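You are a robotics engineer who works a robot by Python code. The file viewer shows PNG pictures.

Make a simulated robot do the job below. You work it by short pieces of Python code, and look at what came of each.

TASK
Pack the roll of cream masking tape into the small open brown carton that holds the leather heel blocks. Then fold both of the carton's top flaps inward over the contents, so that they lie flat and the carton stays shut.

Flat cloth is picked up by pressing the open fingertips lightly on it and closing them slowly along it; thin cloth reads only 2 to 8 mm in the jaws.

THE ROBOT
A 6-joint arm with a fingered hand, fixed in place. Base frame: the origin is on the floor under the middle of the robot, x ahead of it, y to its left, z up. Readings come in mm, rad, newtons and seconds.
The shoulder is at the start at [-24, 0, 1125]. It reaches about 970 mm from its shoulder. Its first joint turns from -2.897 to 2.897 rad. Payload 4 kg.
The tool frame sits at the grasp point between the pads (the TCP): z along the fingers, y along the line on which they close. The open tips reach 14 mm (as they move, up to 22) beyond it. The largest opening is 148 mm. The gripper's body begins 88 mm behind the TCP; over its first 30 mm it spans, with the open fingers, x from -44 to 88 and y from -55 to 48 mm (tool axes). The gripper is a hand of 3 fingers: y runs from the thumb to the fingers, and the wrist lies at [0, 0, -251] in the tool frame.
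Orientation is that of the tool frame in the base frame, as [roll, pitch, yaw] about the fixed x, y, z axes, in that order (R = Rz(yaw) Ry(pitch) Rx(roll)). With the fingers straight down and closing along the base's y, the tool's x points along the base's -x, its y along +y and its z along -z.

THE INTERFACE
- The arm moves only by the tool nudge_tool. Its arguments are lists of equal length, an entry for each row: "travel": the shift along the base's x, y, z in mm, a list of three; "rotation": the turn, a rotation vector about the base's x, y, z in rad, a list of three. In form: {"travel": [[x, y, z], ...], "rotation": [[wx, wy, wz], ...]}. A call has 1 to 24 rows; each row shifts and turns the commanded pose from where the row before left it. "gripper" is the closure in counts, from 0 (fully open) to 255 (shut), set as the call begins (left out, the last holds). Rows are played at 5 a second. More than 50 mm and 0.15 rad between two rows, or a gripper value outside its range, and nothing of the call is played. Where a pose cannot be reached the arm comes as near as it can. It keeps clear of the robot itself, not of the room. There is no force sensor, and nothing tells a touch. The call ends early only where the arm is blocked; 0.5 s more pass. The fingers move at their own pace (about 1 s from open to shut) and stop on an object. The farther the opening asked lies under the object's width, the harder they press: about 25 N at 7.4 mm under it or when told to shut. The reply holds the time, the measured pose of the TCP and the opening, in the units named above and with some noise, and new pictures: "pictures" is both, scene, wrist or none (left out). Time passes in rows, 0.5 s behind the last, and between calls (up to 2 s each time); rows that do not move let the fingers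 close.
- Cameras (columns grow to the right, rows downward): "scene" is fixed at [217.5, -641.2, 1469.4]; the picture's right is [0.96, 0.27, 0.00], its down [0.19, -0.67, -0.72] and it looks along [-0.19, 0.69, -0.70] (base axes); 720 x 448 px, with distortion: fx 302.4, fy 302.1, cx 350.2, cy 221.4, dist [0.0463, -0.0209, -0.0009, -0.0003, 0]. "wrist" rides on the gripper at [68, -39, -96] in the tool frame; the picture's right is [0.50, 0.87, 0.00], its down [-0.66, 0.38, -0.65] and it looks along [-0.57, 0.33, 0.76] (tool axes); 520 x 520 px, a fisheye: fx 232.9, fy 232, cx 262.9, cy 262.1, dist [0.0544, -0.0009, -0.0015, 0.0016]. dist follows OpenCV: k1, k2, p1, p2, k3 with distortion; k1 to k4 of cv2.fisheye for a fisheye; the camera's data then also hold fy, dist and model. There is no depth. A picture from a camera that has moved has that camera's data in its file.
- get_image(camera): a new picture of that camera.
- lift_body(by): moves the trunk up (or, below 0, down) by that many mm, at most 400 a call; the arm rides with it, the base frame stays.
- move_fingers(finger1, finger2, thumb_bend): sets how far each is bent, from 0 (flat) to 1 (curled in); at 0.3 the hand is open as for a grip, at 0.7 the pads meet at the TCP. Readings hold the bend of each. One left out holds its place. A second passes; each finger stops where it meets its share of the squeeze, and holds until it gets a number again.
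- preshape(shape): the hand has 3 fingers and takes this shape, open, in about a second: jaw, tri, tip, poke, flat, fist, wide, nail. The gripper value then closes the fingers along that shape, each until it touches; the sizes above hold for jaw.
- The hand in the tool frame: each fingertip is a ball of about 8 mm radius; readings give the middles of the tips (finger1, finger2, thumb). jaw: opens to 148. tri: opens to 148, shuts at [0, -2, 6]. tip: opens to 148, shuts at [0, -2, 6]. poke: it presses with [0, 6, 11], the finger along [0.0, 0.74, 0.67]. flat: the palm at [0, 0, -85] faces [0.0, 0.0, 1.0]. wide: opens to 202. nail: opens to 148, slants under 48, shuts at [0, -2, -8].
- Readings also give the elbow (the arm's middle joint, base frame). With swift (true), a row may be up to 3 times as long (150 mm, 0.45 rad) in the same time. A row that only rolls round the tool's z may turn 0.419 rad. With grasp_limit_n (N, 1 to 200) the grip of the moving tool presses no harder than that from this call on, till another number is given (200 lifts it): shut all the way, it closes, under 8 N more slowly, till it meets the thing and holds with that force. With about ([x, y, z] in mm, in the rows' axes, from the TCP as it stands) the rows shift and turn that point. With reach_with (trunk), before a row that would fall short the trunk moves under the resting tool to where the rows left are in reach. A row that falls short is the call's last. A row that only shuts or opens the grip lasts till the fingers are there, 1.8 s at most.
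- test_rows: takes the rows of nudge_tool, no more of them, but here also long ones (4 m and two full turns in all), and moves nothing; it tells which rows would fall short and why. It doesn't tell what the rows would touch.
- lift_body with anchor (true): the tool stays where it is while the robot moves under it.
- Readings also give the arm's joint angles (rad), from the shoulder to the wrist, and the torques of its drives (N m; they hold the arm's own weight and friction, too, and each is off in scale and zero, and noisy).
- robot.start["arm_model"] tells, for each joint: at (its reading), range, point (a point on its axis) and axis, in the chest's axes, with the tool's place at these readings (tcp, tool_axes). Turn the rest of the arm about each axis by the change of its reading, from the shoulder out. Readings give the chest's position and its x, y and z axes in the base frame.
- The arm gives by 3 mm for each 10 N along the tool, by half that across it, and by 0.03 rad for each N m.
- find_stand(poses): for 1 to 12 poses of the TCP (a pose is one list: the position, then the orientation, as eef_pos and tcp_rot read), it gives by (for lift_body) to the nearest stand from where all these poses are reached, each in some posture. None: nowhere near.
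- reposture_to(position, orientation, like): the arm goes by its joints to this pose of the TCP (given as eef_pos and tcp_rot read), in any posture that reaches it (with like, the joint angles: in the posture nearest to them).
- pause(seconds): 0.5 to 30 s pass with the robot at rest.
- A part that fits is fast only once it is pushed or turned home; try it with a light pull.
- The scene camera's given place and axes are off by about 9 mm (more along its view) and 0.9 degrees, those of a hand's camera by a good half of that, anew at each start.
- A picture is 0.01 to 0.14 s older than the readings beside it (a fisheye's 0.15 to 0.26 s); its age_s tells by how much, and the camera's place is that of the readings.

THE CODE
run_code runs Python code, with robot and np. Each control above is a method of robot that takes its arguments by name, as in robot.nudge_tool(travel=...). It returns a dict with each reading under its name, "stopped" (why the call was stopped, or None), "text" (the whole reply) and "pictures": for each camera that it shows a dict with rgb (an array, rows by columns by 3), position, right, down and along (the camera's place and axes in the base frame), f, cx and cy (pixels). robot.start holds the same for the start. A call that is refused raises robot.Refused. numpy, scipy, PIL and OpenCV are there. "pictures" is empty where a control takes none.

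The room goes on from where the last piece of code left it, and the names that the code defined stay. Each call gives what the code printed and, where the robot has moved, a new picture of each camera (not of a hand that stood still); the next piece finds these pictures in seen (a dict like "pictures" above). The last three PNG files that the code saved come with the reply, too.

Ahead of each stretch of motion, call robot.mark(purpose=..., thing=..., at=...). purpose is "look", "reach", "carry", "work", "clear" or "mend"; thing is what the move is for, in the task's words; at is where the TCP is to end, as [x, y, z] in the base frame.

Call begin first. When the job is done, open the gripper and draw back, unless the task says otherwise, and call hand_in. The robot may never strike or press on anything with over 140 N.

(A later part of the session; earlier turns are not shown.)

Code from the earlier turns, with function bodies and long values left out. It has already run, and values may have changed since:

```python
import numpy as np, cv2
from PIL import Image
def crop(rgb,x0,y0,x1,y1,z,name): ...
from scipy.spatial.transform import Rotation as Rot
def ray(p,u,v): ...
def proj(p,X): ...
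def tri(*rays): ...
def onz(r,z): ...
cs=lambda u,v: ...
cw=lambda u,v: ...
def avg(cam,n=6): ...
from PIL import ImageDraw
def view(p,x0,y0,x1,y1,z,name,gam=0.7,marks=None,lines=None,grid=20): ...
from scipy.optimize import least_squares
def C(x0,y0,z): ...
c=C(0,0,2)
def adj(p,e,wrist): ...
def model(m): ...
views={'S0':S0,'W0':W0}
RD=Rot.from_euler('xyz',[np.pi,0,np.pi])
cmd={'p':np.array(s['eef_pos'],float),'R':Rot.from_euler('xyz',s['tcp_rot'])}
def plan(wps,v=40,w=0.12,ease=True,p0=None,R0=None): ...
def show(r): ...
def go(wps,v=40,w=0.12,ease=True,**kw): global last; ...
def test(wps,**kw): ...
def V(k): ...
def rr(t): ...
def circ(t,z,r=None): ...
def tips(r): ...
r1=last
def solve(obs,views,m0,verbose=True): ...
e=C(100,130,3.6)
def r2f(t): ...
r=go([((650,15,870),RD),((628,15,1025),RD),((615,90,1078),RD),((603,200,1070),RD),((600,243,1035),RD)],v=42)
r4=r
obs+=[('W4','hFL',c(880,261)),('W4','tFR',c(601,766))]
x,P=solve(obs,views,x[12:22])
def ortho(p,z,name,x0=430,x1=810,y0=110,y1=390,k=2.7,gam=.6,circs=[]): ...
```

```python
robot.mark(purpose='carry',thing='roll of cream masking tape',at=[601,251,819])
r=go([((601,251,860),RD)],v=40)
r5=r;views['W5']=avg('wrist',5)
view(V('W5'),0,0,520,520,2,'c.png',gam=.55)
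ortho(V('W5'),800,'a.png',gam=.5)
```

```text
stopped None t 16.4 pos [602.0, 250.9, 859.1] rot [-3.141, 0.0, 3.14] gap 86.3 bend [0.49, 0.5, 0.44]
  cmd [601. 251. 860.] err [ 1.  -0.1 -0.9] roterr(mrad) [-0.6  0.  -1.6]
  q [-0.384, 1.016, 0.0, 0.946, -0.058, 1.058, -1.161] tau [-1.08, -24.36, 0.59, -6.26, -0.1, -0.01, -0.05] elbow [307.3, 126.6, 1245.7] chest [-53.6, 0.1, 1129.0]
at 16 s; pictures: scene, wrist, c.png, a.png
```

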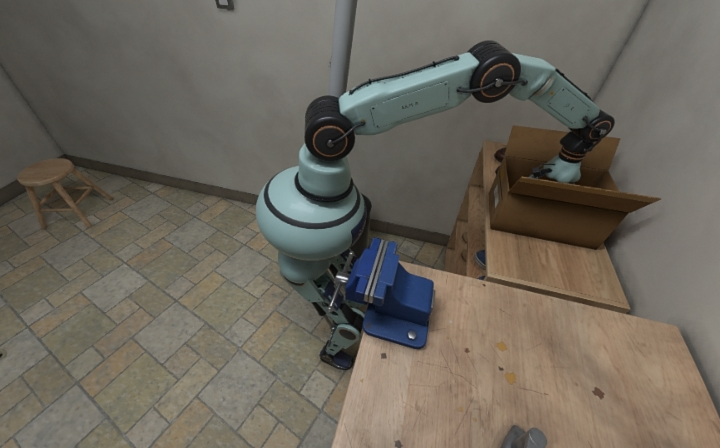

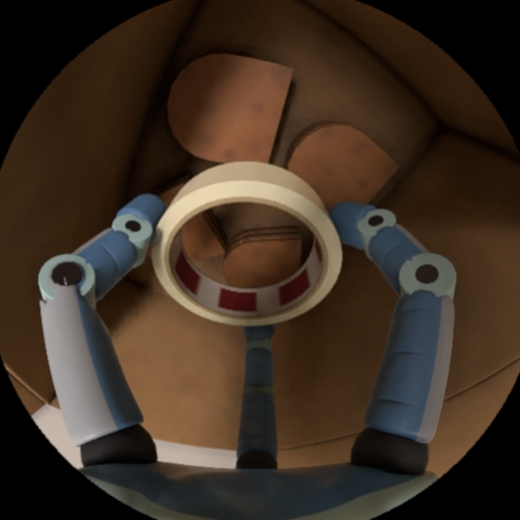

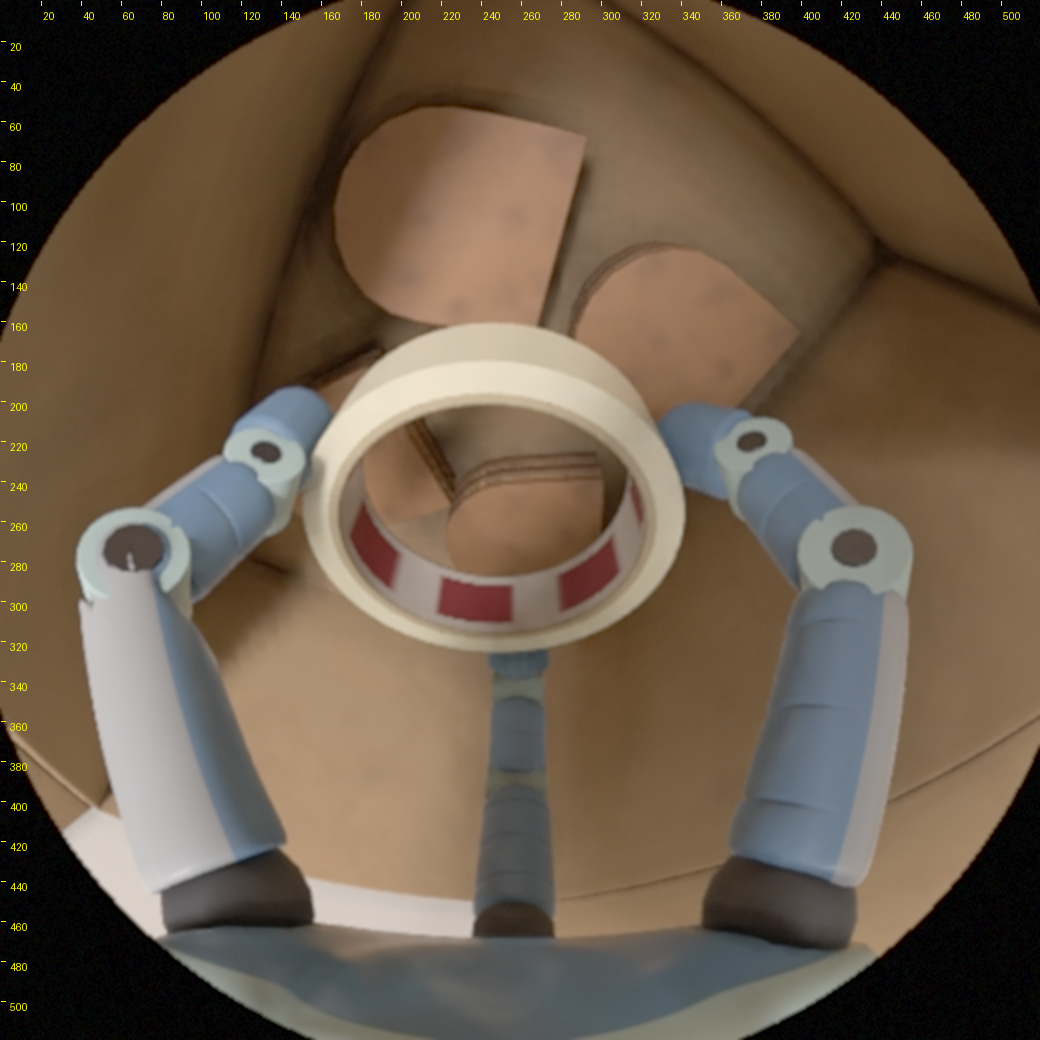

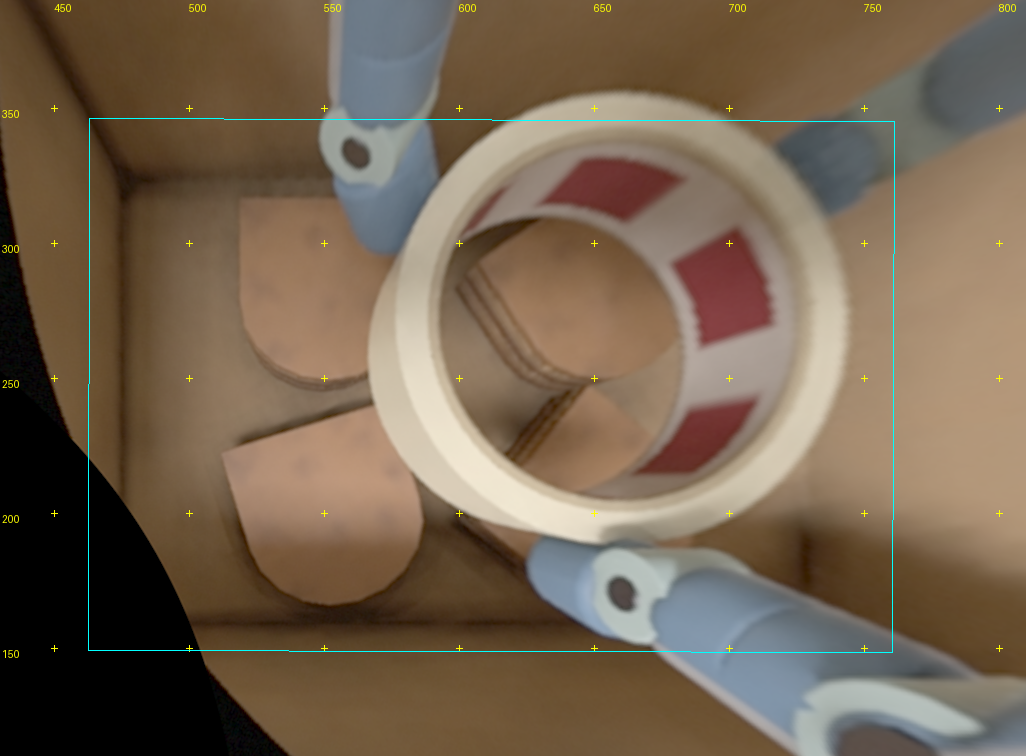

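```python
g=C(170,20,4)
obs+=[('W4','b1',g(447,262)),('W5','b1',c(586,137)),('W4','b2',g(679,445)),('W5','b2',c(801,332)),('W4','inFL',c(735,222)),('W5','inFL',c(883,255))]
x,P=solve(obs,views,x[12:22])
rim3=[e(525,181),e(871,455),e(185,450),e(530,703),e(290,240),e(780,250),e(780,615),e(290,620)]
o=least_squares(lambda t:[np.hypot(*(onz(ray(V('W3'),*uv),t[2])[:2]-t[:2]))-46.5 for uv in rim3],[654,27,800]);print(o.x,o.fun)
```

```text
eS [ 6.5 -0.9 -7. ] [  2.5 -10.  -16.6] eW [ 0.8 -7.7  6.9] [-3.1 11.2  1.9]
box [611.595, 246.801, -0.004, 297.634, 197.075, 778.301, 152.291, 99.992, 0.546, 0.541] 
 sd [1.36, 1.4, 0.0, 1.38, 1.27, 1.66, 0.98, 0.92, 0.01, 0.02]
botNL [462.4 148.8 778.3]
hNL [462.4 148.8 930.6]
tNL [ 462.2   96.8 1016. ]
botFL [463.1 345.9 778.3]
hFL [463.1 345.9 930.6]
tFL [ 463.3  397.4 1016.3]
botNR [760.1 147.7 778.3]
hNR [760.1 147.7 930.6]
tNR [ 759.9   95.8 1016. ]
botFR [760.8 344.8 778.3]
hFR [760.8 344.8 930.6]
tFR [ 760.9  396.3 1016.3]
b1 [510.3 222.8 789.3]
b2 [517.8 321.6 792.9]
cabNL [447.6 -48.4 778.3]
cabNR [787.4 -50.3 778.4]
inFL [466.2 344.1 771.2]
sp1 [ 407.2 -167.   883.1]
sp2 [ 593.2 -344.   883.2]
sp3 [ 437.6 -306.3  883.2]
sp4 [ 449.5 -363.4  883.1]
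tabR [ 783.8 -155.8  883. ]
res S0 tNL [ 1.2 -0.4]
res W0 hNR [0.2 2.2]
res W0 tabR [-1.5  0.3]
res W1 botNL [ 1.7 -1.2]
res W1 cabNR [-0.4 -1.4]
res W4 hFL [-1.2  0.2]
known [ 0.7  0.4 -1.  -0.1  1.1  0.5 -1.  -0.2  0.1  0.5 -0.  -0.8 -0.2  0.4]
[656.9  26.  802.3] [-1.   0.2  0.1  0.8 -0.1  1.3 -1.2 -0.2]
at 16 s; pictures: none, as the robot has not moved
```

```python
r=go([((599,251,826),RD),((599,251,817),RD)],v=14)
views['W6']=avg('wrist',4)
view(V('W6'),0,0,520,520,2,'c.png',gam=.55)
```

```text
stopped None t 17.9 pos [598.3, 252.7, 821.3] rot [-3.141, 0.002, 3.14] gap 86.1 bend [0.49, 0.5, 0.45]
  cmd [599. 251. 817.] err [-0.7  1.7  4.3] roterr(mrad) [-0.6 -2.  -1.6]
  q [-0.382, 1.073, 0.0, 0.946, -0.059, 0.998, -1.159] tau [-1.04, -17.31, -0.11, -3.0, -0.18, -0.38, 0.06] elbow [314.3, 127.5, 1226.1] chest [-55.5, -1.0, 1128.7]
at 18 s; pictures: scene, wrist, c.png
```

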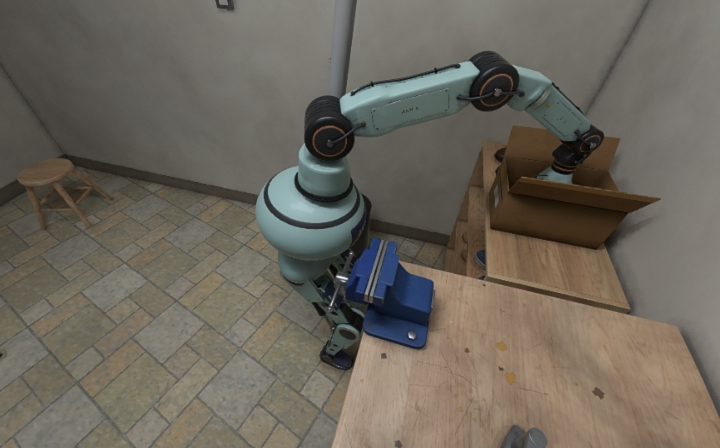

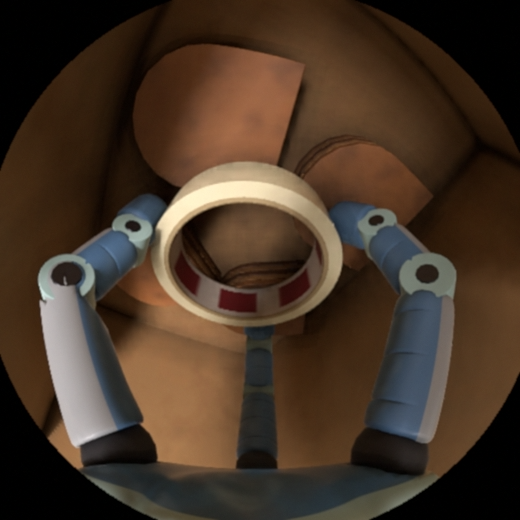

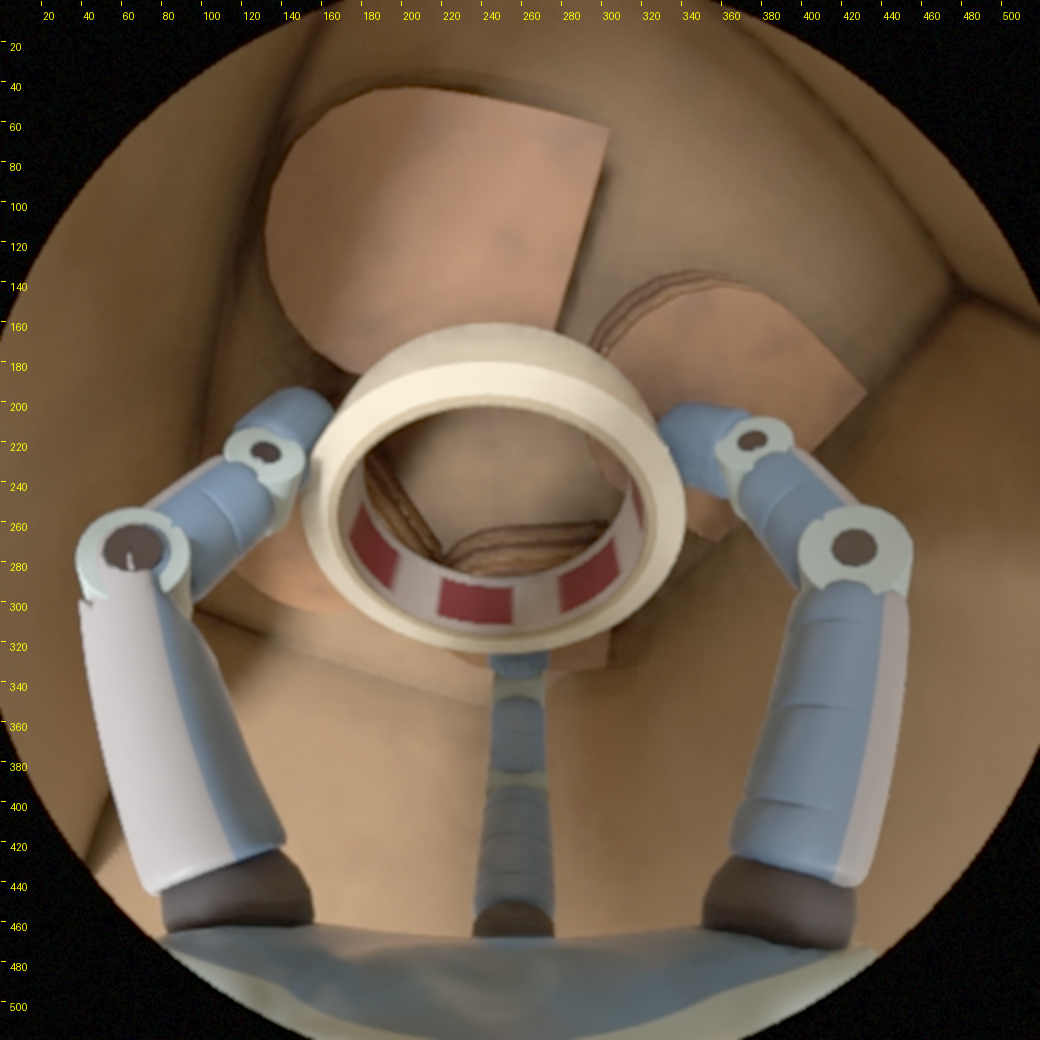

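```python
robot.mark(purpose='clear',thing='roll of cream masking tape',at=[599,245,1000])
r=robot.nudge_tool(travel=[[0,0,2.5],[0,0,2.5],[0,0,0]],rotation=[[0,0,0]]*3,gripper=55); cmd['p']=cmd['p']+[0,0,5]; show(r);print(r['fingertips'])
r=go([((599,251,860),RD),((599,245,1000),RD)],v=42)
r7=r;views['W7']=avg('wrist',5);views['S7']=avg('scene',4)
view(V('W7'),0,0,520,520,2,'c.png',gam=.55)
ortho(V('W7'),826,'a.png',gam=.5)
```

```text
stopped None t 19.0 pos [598.4, 252.6, 821.0] rot [-3.141, 0.0, -3.141] gap 113.5 bend [0.38, 0.39, 0.4]
  cmd [599. 251. 822.] err [-0.6  1.6 -1. ] roterr(mrad) [-0.6 -0.   0.6]
  q [-0.382, 1.072, 0.0, 0.949, -0.059, 0.997, -1.159] tau [-0.52, -24.13, 0.27, -6.13, -0.14, 0.01, -0.04] elbow [315.9, 129.5, 1228.2] chest [-53.8, 0.4, 1129.8]
[[57.9, 33.4, 5.6], [-57.2, 34.2, 5.9], [0.5, -67.3, 5.2]]
stopped None t 20.6 pos [598.8, 245.4, 999.0] rot [-3.141, 0.002, -3.141] gap 114.8 bend [0.39, 0.39, 0.39]
  cmd [ 599.  245. 1000.] err [-0.2  0.4 -1. ] roterr(mrad) [-0.6 -2.   0.6]
  q [-0.389, 0.831, 0.0, 0.902, -0.052, 1.286, -1.169] tau [-0.84, -22.98, 0.64, -6.96, -0.13, 0.09, 0.06] elbow [280.9, 115.2, 1310.2] chest [-53.8, 0.4, 1129.8]
at 21 s; pictures: scene, wrist, c.png, a.png
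```

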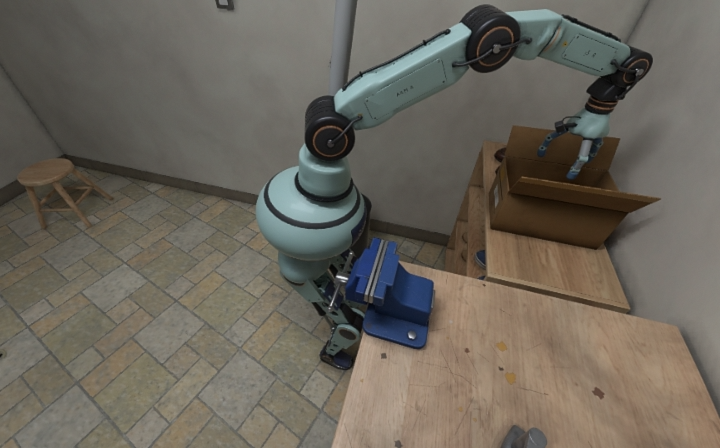

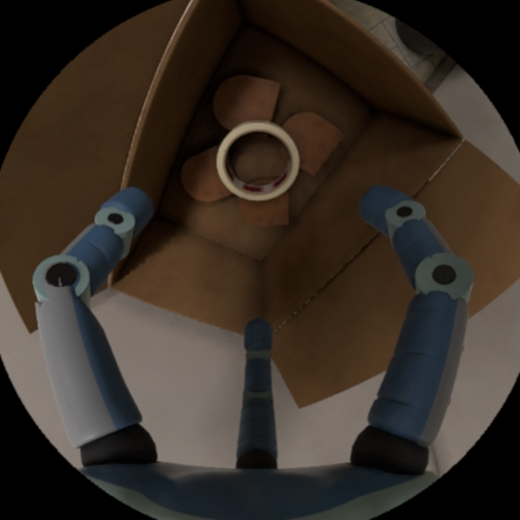

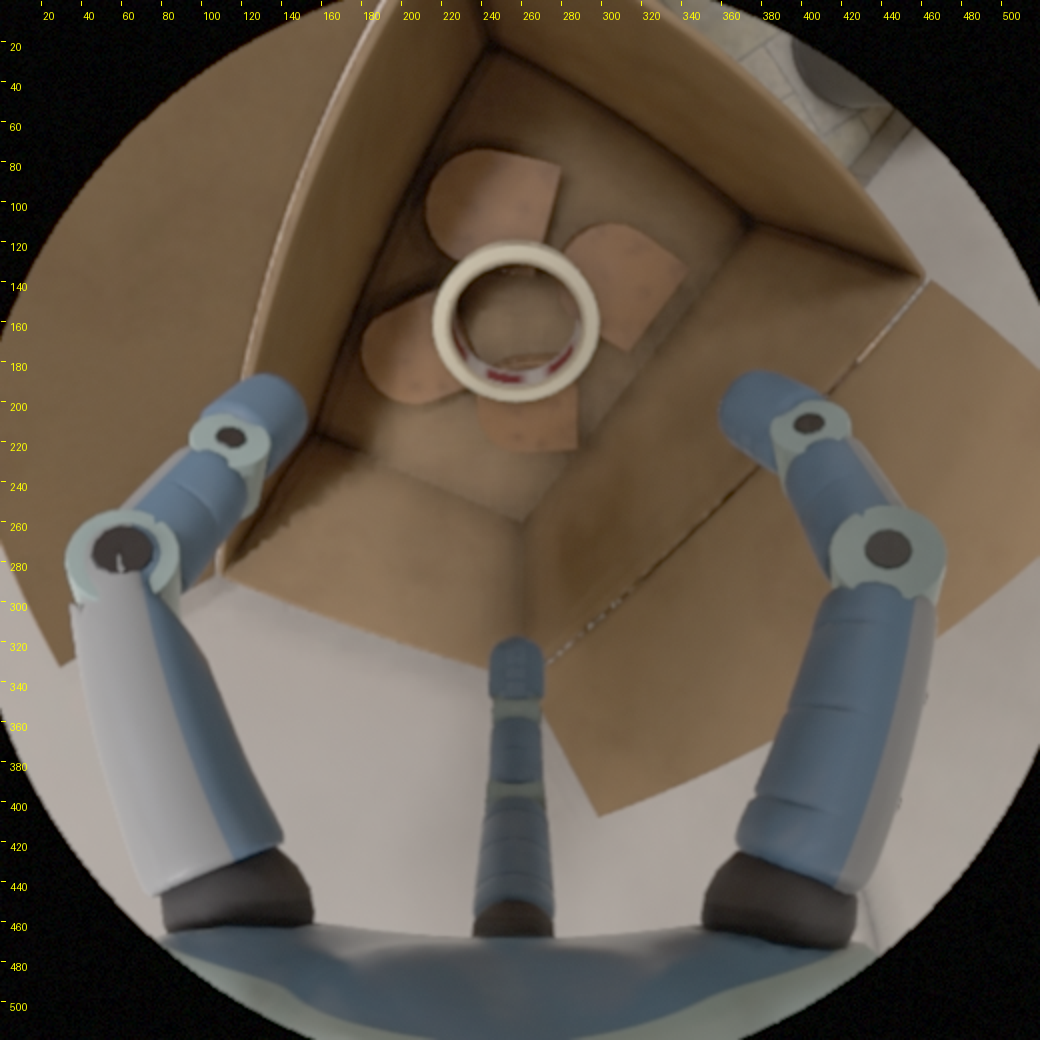

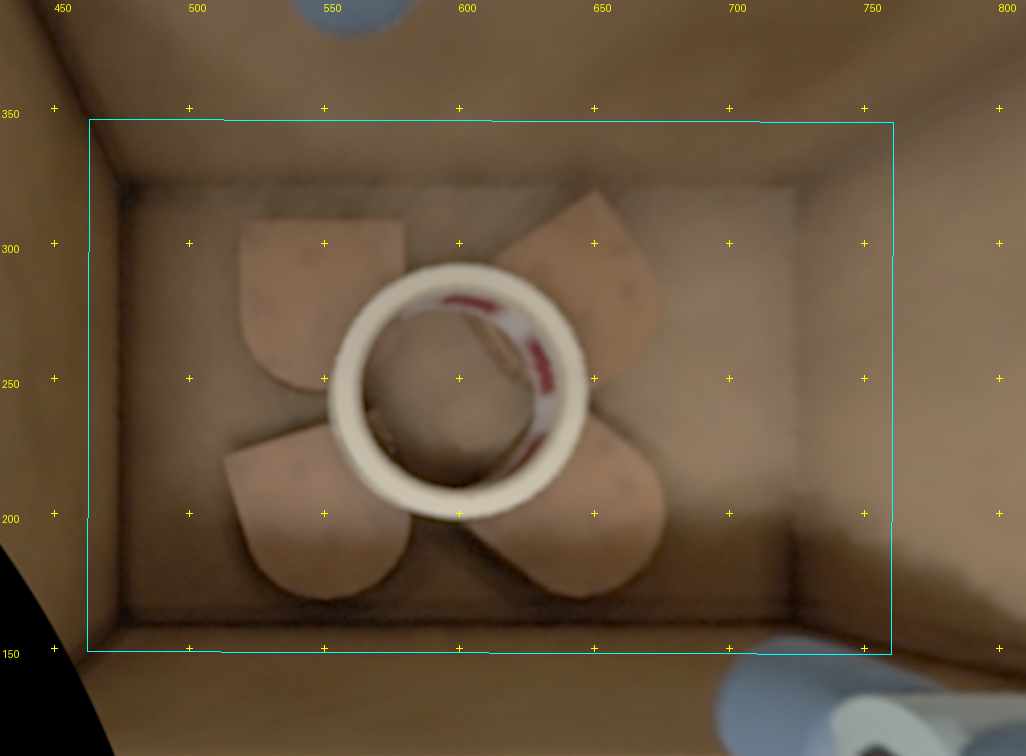

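```python
obs=[o for o in obs if o[1] not in('b1','b2','inFL')]
obs+=[('W7','hFL',c(927,277)),('W7','tFR',c(599,817)),('W7','tNR',c(61,667)),('W7','hNR',c(219,575))]
x,P=solve(obs,views,x[12:22])
def totool(r,X): return Rot.from_euler('xyz',r['tcp_rot']).inv().apply(np.array(X)-r['eef_pos'])
u1=np.array([np.cos(np.pi/6),np.sin(np.pi/6),0]);n1=np.array([np.sin(np.pi/6),-np.cos(np.pi/6),0])
for k,r_,L in [('W1',r1,[c(836,412),c(873,548),c(800,890)]),('W7',r7,[c(809,423),c(887,549),c(797,890)]),('W4',r4,[c(751,441),c(854,547)])]:
    out=[]
    for uv in L:
        o_,d_=ray(V(k),*uv); o2=totool(r_,o_); d2=totool(r_,o_+d_)-o2
        t=(10-o2@n1)/(d2@n1); X=o2+t*d2; out.append([X@u1,X[2]])
    print(k,'tip',np.array(r_['fingertips'][0])@u1,np.array(out).tolist())
def boxlines(p,P):
    L=[]
    for a_,b_ in [('botNL','botNR'),('botNL','botFL'),('botNL','hNL'),('botNR','hNR'),('botFL','hFL'),('hNL','hNR'),('hFL','hFR'),('hNL','hFL'),('hNR','hFR'),('tNL','tNR'),('tFL','tFR'),('hNL','tNL'),('hNR','tNR'),('hFL','tFL'),('hFR','tFR')]:
        L.append(proj(p,np.linspace(P[a_],P[b_],20)))
    return L
view(V('W7'),0,0,520,520,2,'c.png',gam=.55,lines=boxlines(V('W7'),P))
view(V('S7'),470,100,680,270,5,'a.png',gam=.6,lines=boxlines(V('S7'),P))
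```

```text
eS [ 4.9 -0.6 -7.5] [  3.   -8.4 -16.8] eW [ 0.8 -8.2  7.1] [-6.4 11.6  4.1]
box [612.305, 247.156, -0.001, 298.872, 197.137, 778.087, 153.493, 99.082, 0.542, 0.53] 
 sd [1.1, 1.18, 0.0, 0.92, 1.09, 1.5, 0.92, 0.82, 0.01, 0.02]
botNL [462.8 148.8 778.1]
hNL [462.8 148.8 931.6]
tNL [ 462.7   97.6 1016.4]
botFL [463.  345.9 778.1]
hFL [463.  345.9 931.6]
tFL [ 463.   396.  1017.1]
botNR [761.6 148.4 778.1]
hNR [761.6 148.4 931.6]
tNR [ 761.6   97.3 1016.4]
botFR [761.9 345.5 778.1]
hFR [761.9 345.5 931.6]
tFR [ 761.9  395.7 1017.1]
cabNL [448.3 -47.3 778. ]
cabNR [788.  -50.3 778.1]
sp1 [ 407.7 -166.   881.5]
sp2 [ 594.  -343.7  881.6]
sp3 [ 438.  -305.6  881.5]
sp4 [ 449.8 -362.9  881.5]
tabR [ 785.9 -154.9  881.4]
res S0 tNL [ 1.3 -0.5]
res S0 hFL [-1.3  0.1]
res W0 hNR [0.2 2.3]
res W0 tabR [-1.2  0.4]
res W1 botNL [ 1.5 -1.7]
res W1 tNR [ 1.5 -0.5]
res W1 cabNR [-0.6 -1.3]
res W2 botNR [-1.2  0.2]
res W7 hFL [-1.2  0.6]
known [ 0.7  0.6 -1.  -0.1  0.9  0.6 -1.2 -0.2  0.2  0.4  0.1 -0.8 -0.3  0.6]
W1 tip 81.8512011283167 [[74.67017180924488, -18.610537592768395], [63.87073084433627, -48.72979439690424], [39.9970952111521, -85.8172146724733]]
W7 tip 65.80364039457767 [[68.78046255832301, -18.717989073572014], [65.37278236961474, -50.095322680205165], [39.603751719281576, -85.85183305948914]]
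W4 tip 47.15704155516199 [[56.568576438951055, -13.901902963638051], [60.60504011786168, -45.0244100662352]]
at 21 s; pictures: c.png, a.png
```

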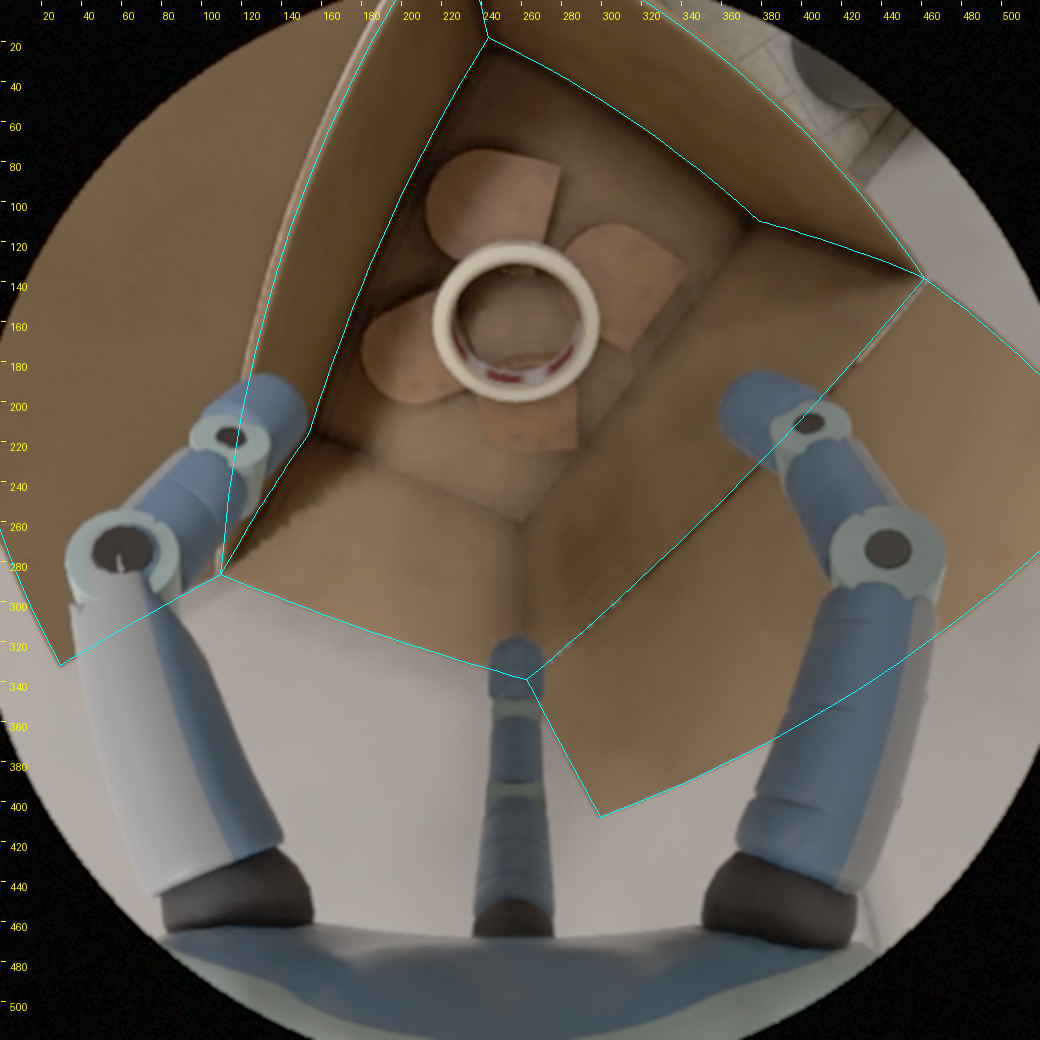

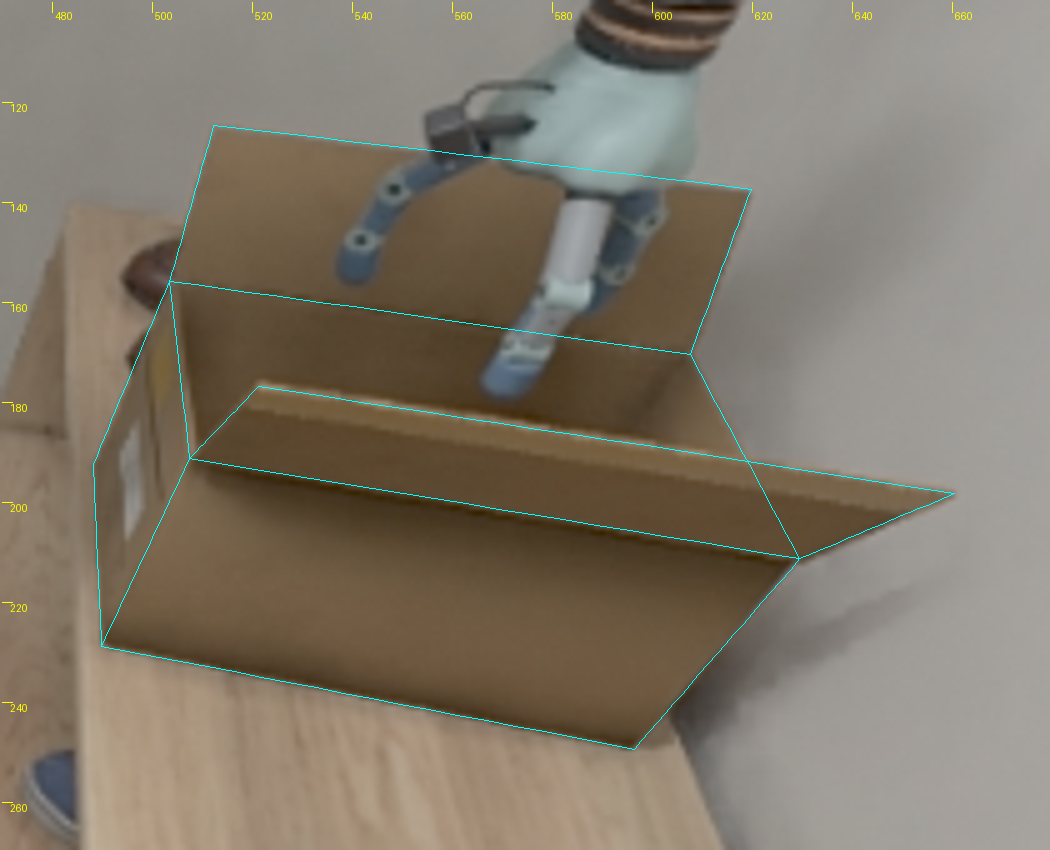

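```python
HN=np.array([148.6,931.5]);HF=np.array([345.7,931.5])
def near_tcp(th,rho=78,off=11,X=600):
    t=np.radians(th); q=HN+rho*np.array([np.sin(t),np.cos(t)])+off*np.array([-np.cos(t),np.sin(t)])
    return (X,q[0]-33.2,q[1]+6)
robot.mark(purpose='reach',thing='near top flap of the carton',at=[600,42,1003])
r=go([((600,205,1048),RD),((600,130,1058),RD),((600,58,1052),RD),((600,38,1028),RD),((600,42,1003),RD)],v=38)
robot.mark(purpose='work',thing='near top flap of the carton',at=list(near_tcp(90)))
r=go([((600,58,1003),RD),((600,80,1011),RD)]+[(near_tcp(t),RD) for t in (0,15,30,45,60,75,90)],v=15)
print(r['fingertips'])
r8=r;views['W8']=avg('wrist',5);views['S8']=avg('scene',4)
view(V('W8'),0,0,520,520,2,'c.png',gam=.55)
view(V('S8'),470,100,680,270,5,'a.png',gam=.6,lines=boxlines(V('S8'),P))
```

```text
stopped None t 22.9 pos [599.8, 44.1, 1003.0] rot [-3.141, 0.0, -3.141] gap 114.9 bend [0.39, 0.39, 0.39]
  cmd [ 600.   42. 1003.] err [-0.2  2.1  0. ] roterr(mrad) [-0.6 -0.   0.6]
  q [-0.072, 0.667, 0.0, 1.19, -0.01, 1.152, -1.496] tau [-0.31, -20.57, 0.22, -6.53, -0.19, -0.11, -0.01] elbow [269.1, 17.9, 1361.1] chest [-54.0, 0.3, 1129.8]
stopped None t 26.2 pos [602.6, 193.3, 953.7] rot [3.134, 0.001, -3.141] gap 114.1 bend [0.39, 0.39, 0.39]
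  cmd [600.  193.4 948.5] err [ 2.6 -0.1  5.2] roterr(mrad) [ 7.6 -1.   0.6]
  q [-0.305, 0.817, 0.0, 1.063, -0.035, 1.133, -1.253] tau [-1.64, -15.62, 0.02, -2.77, 0.0, -0.17, 0.01] elbow [288.8, 92.4, 1314.4] chest [-53.7, -0.1, 1130.6]
[[58.2, 31.7, 6.4], [-57.4, 33.4, 6.3], [-0.3, -66.6, 6.5]]
at 26 s; pictures: scene, wrist, c.png, a.png
```

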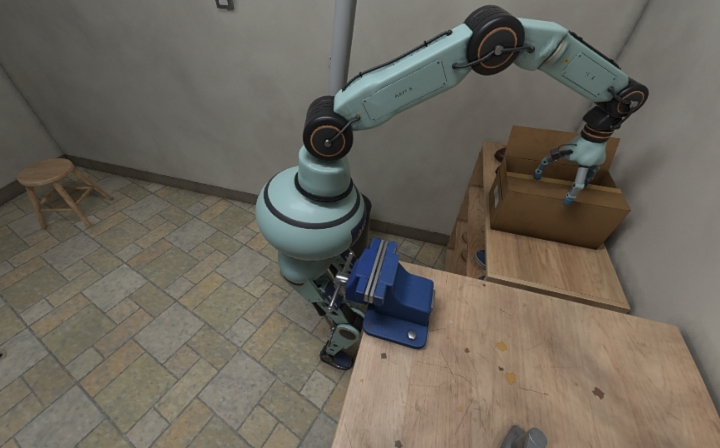

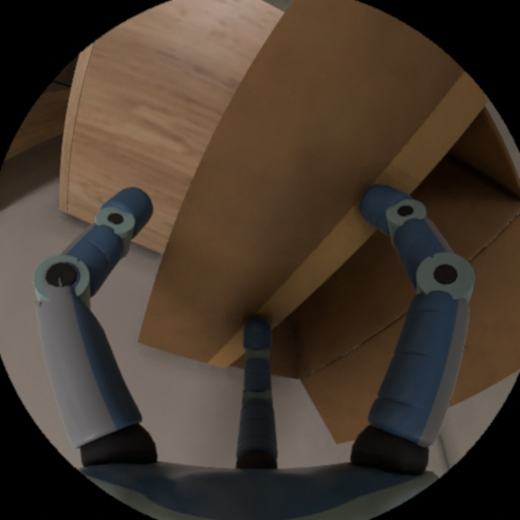

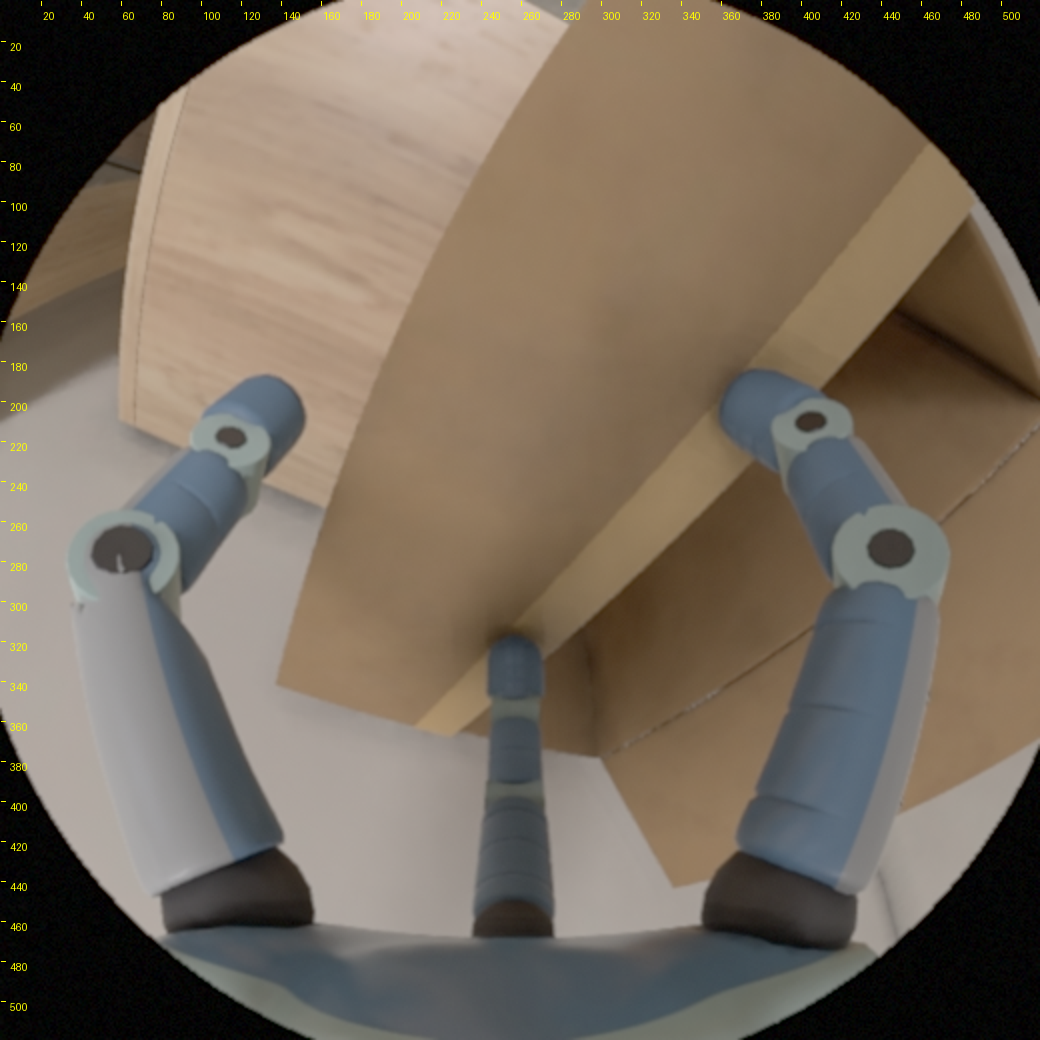

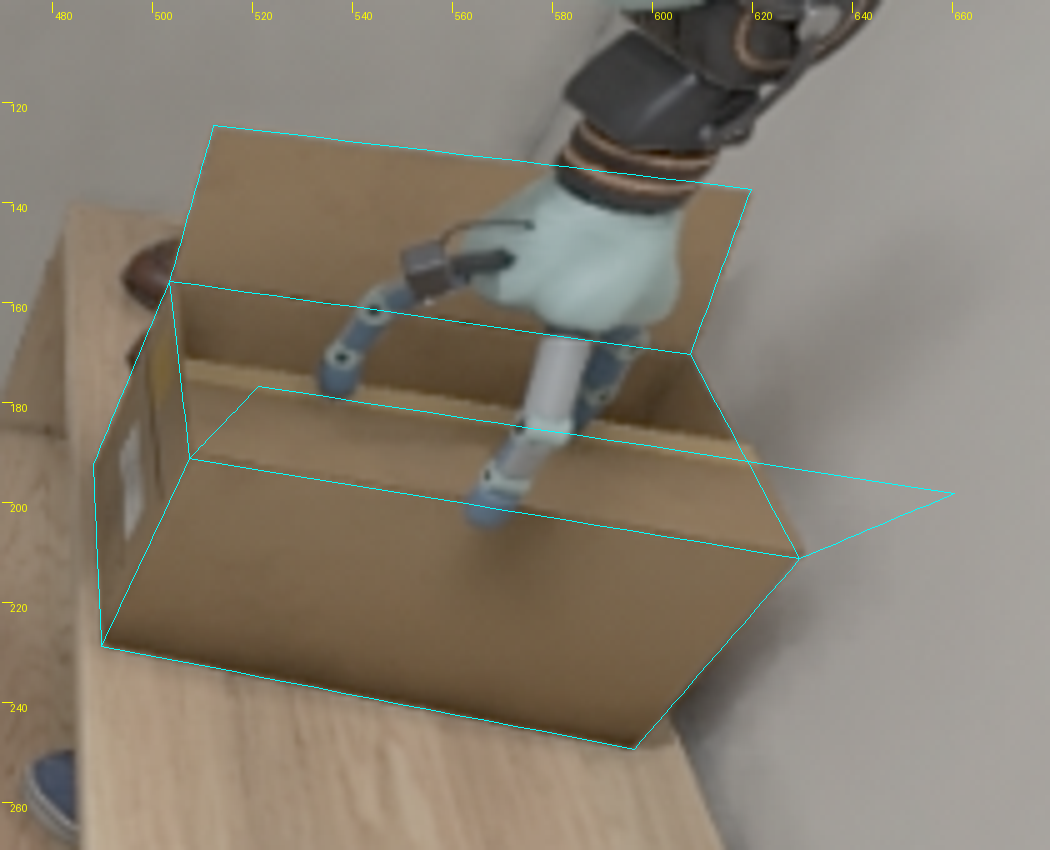

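```python
wp=[((598,196,985),RD),((578,265,1040),RD),((554,355,1052),RD),((550,387,1040),RD),((550,389,1004),RD)]
tr,ro,_,_=plan(wp,v=38)
t=robot.test_rows(travel=tr.tolist(),rotation=ro.tolist())['text'];print(t)
if 'fall short' not in t or 'no row' in t.lower():
    robot.mark(purpose='reach',thing='far top flap of the carton',at=[550,389,1004])
    r=go(wp,v=38)
    r9=r;views['W9']=avg('wrist',5);views['S9']=avg('scene',4)
    view(V('W9'),0,0,520,520,2,'c.png',gam=.55)
    view(V('S9'),470,100,680,270,5,'a.png',gam=.6)
```

```text
every row is in reach
fingertips at the last pose, as now bent (base frame): [[493.0, 422.0, 998.0], [608.0, 423.0, 998.0], [551.0, 324.0, 998.0]]
stopped None t 28.5 pos [550.4, 389.8, 1004.0] rot [-3.14, -0.001, 3.141] gap 115.9 bend [0.39, 0.38, 0.39]
  cmd [ 550.  389. 1004.] err [0.4 0.8 0. ] roterr(mrad) [-1.6  1.  -0.6]
  q [-0.614, 0.969, 0.0, 0.644, -0.079, 1.422, -0.949] tau [-1.89, -23.78, 0.62, -6.88, -0.06, -0.03, 0.06] elbow [268.9, 188.9, 1268.3] chest [-54.0, 0.0, 1129.0]
at 28 s; pictures: scene, wrist, c.png, a.png
```

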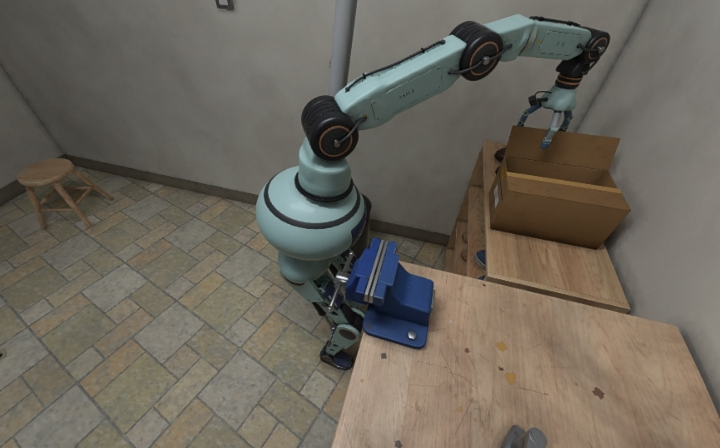

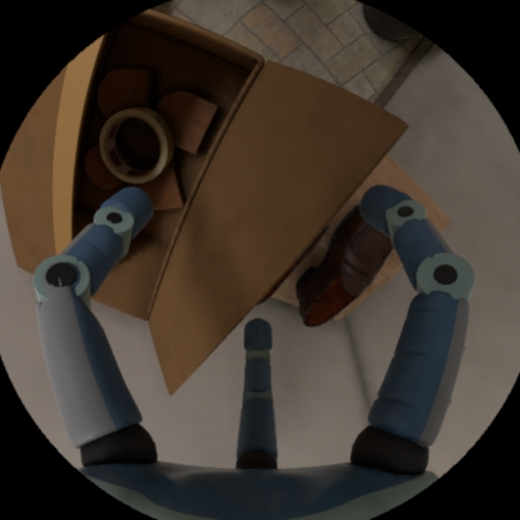

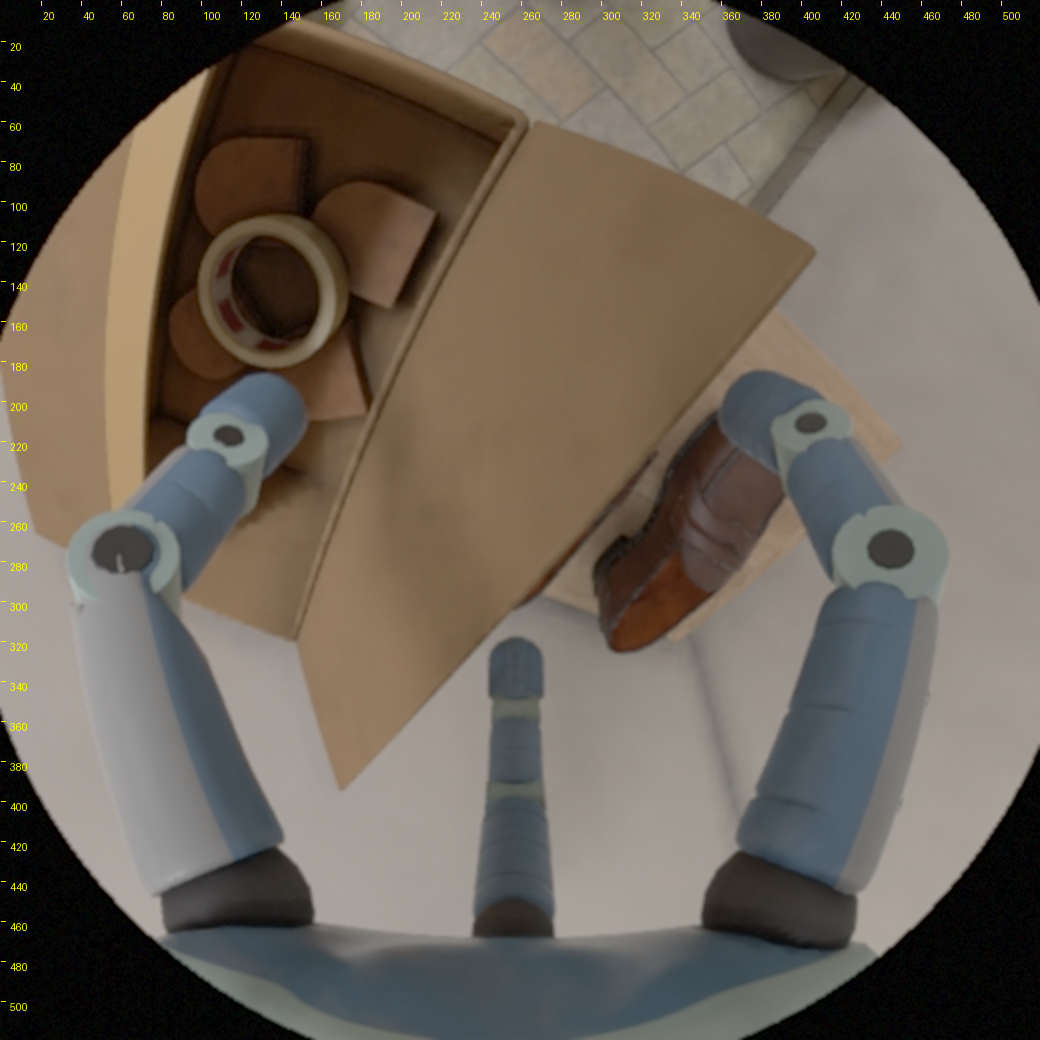

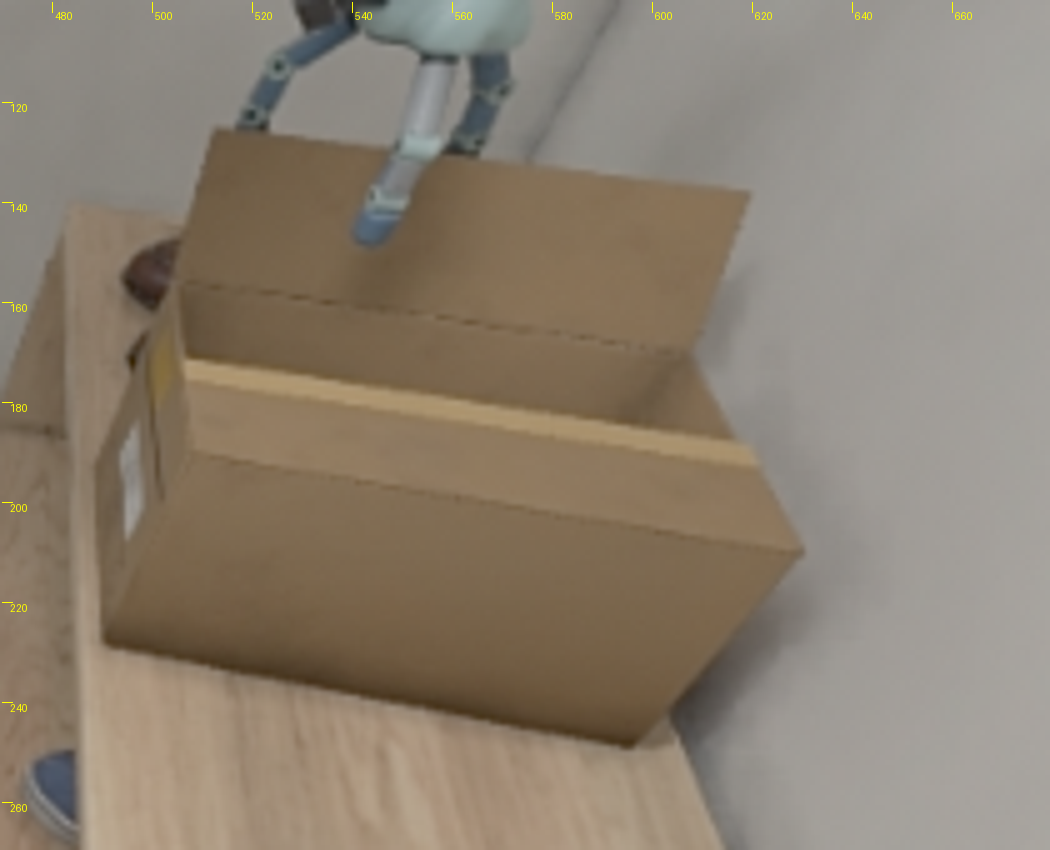

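```python
def far_tcp(th,rho=78,off=13,X=550):
    t=np.radians(th); q=HF+rho*np.array([-np.sin(t),np.cos(t)])+off*np.array([np.cos(t),np.sin(t)])
    return (X,q[0]-33.2,q[1]+6)
robot.mark(purpose='work',thing='far top flap of the carton',at=list(far_tcp(90)))
r=go([((550,369,1005),RD),((550,347,1012),RD)]+[(far_tcp(t),RD) for t in (0,15,30,45,60,75,90)],v=15)
print(r['fingertips'])
r10=r;views['W10']=avg('wrist',5);views['S10']=avg('scene',4)
view(V('W10'),0,0,520,520,2,'c.png',gam=.55)
view(V('S10'),470,100,680,270,5,'a.png',gam=.6)
```

```text
stopped None t 31.8 pos [551.1, 235.4, 953.6] rot [3.138, 0.003, -3.141] gap 115.9 bend [0.38, 0.38, 0.39]
  cmd [550.  234.5 950.5] err [1.1 0.9 3.1] roterr(mrad) [ 3.6 -3.   0.6]
  q [-0.396, 0.717, 0.0, 1.265, -0.056, 1.035, -1.148] tau [-0.78, -16.69, 0.32, -3.66, -0.24, -0.14, -0.05] elbow [261.0, 105.1, 1348.7] chest [-54.3, -0.2, 1129.1]
[[57.5, 32.9, 6.2], [-56.9, 33.2, 5.7], [-0.3, -66.6, 6.5]]
at 32 s; pictures: scene, wrist, c.png, a.png
```

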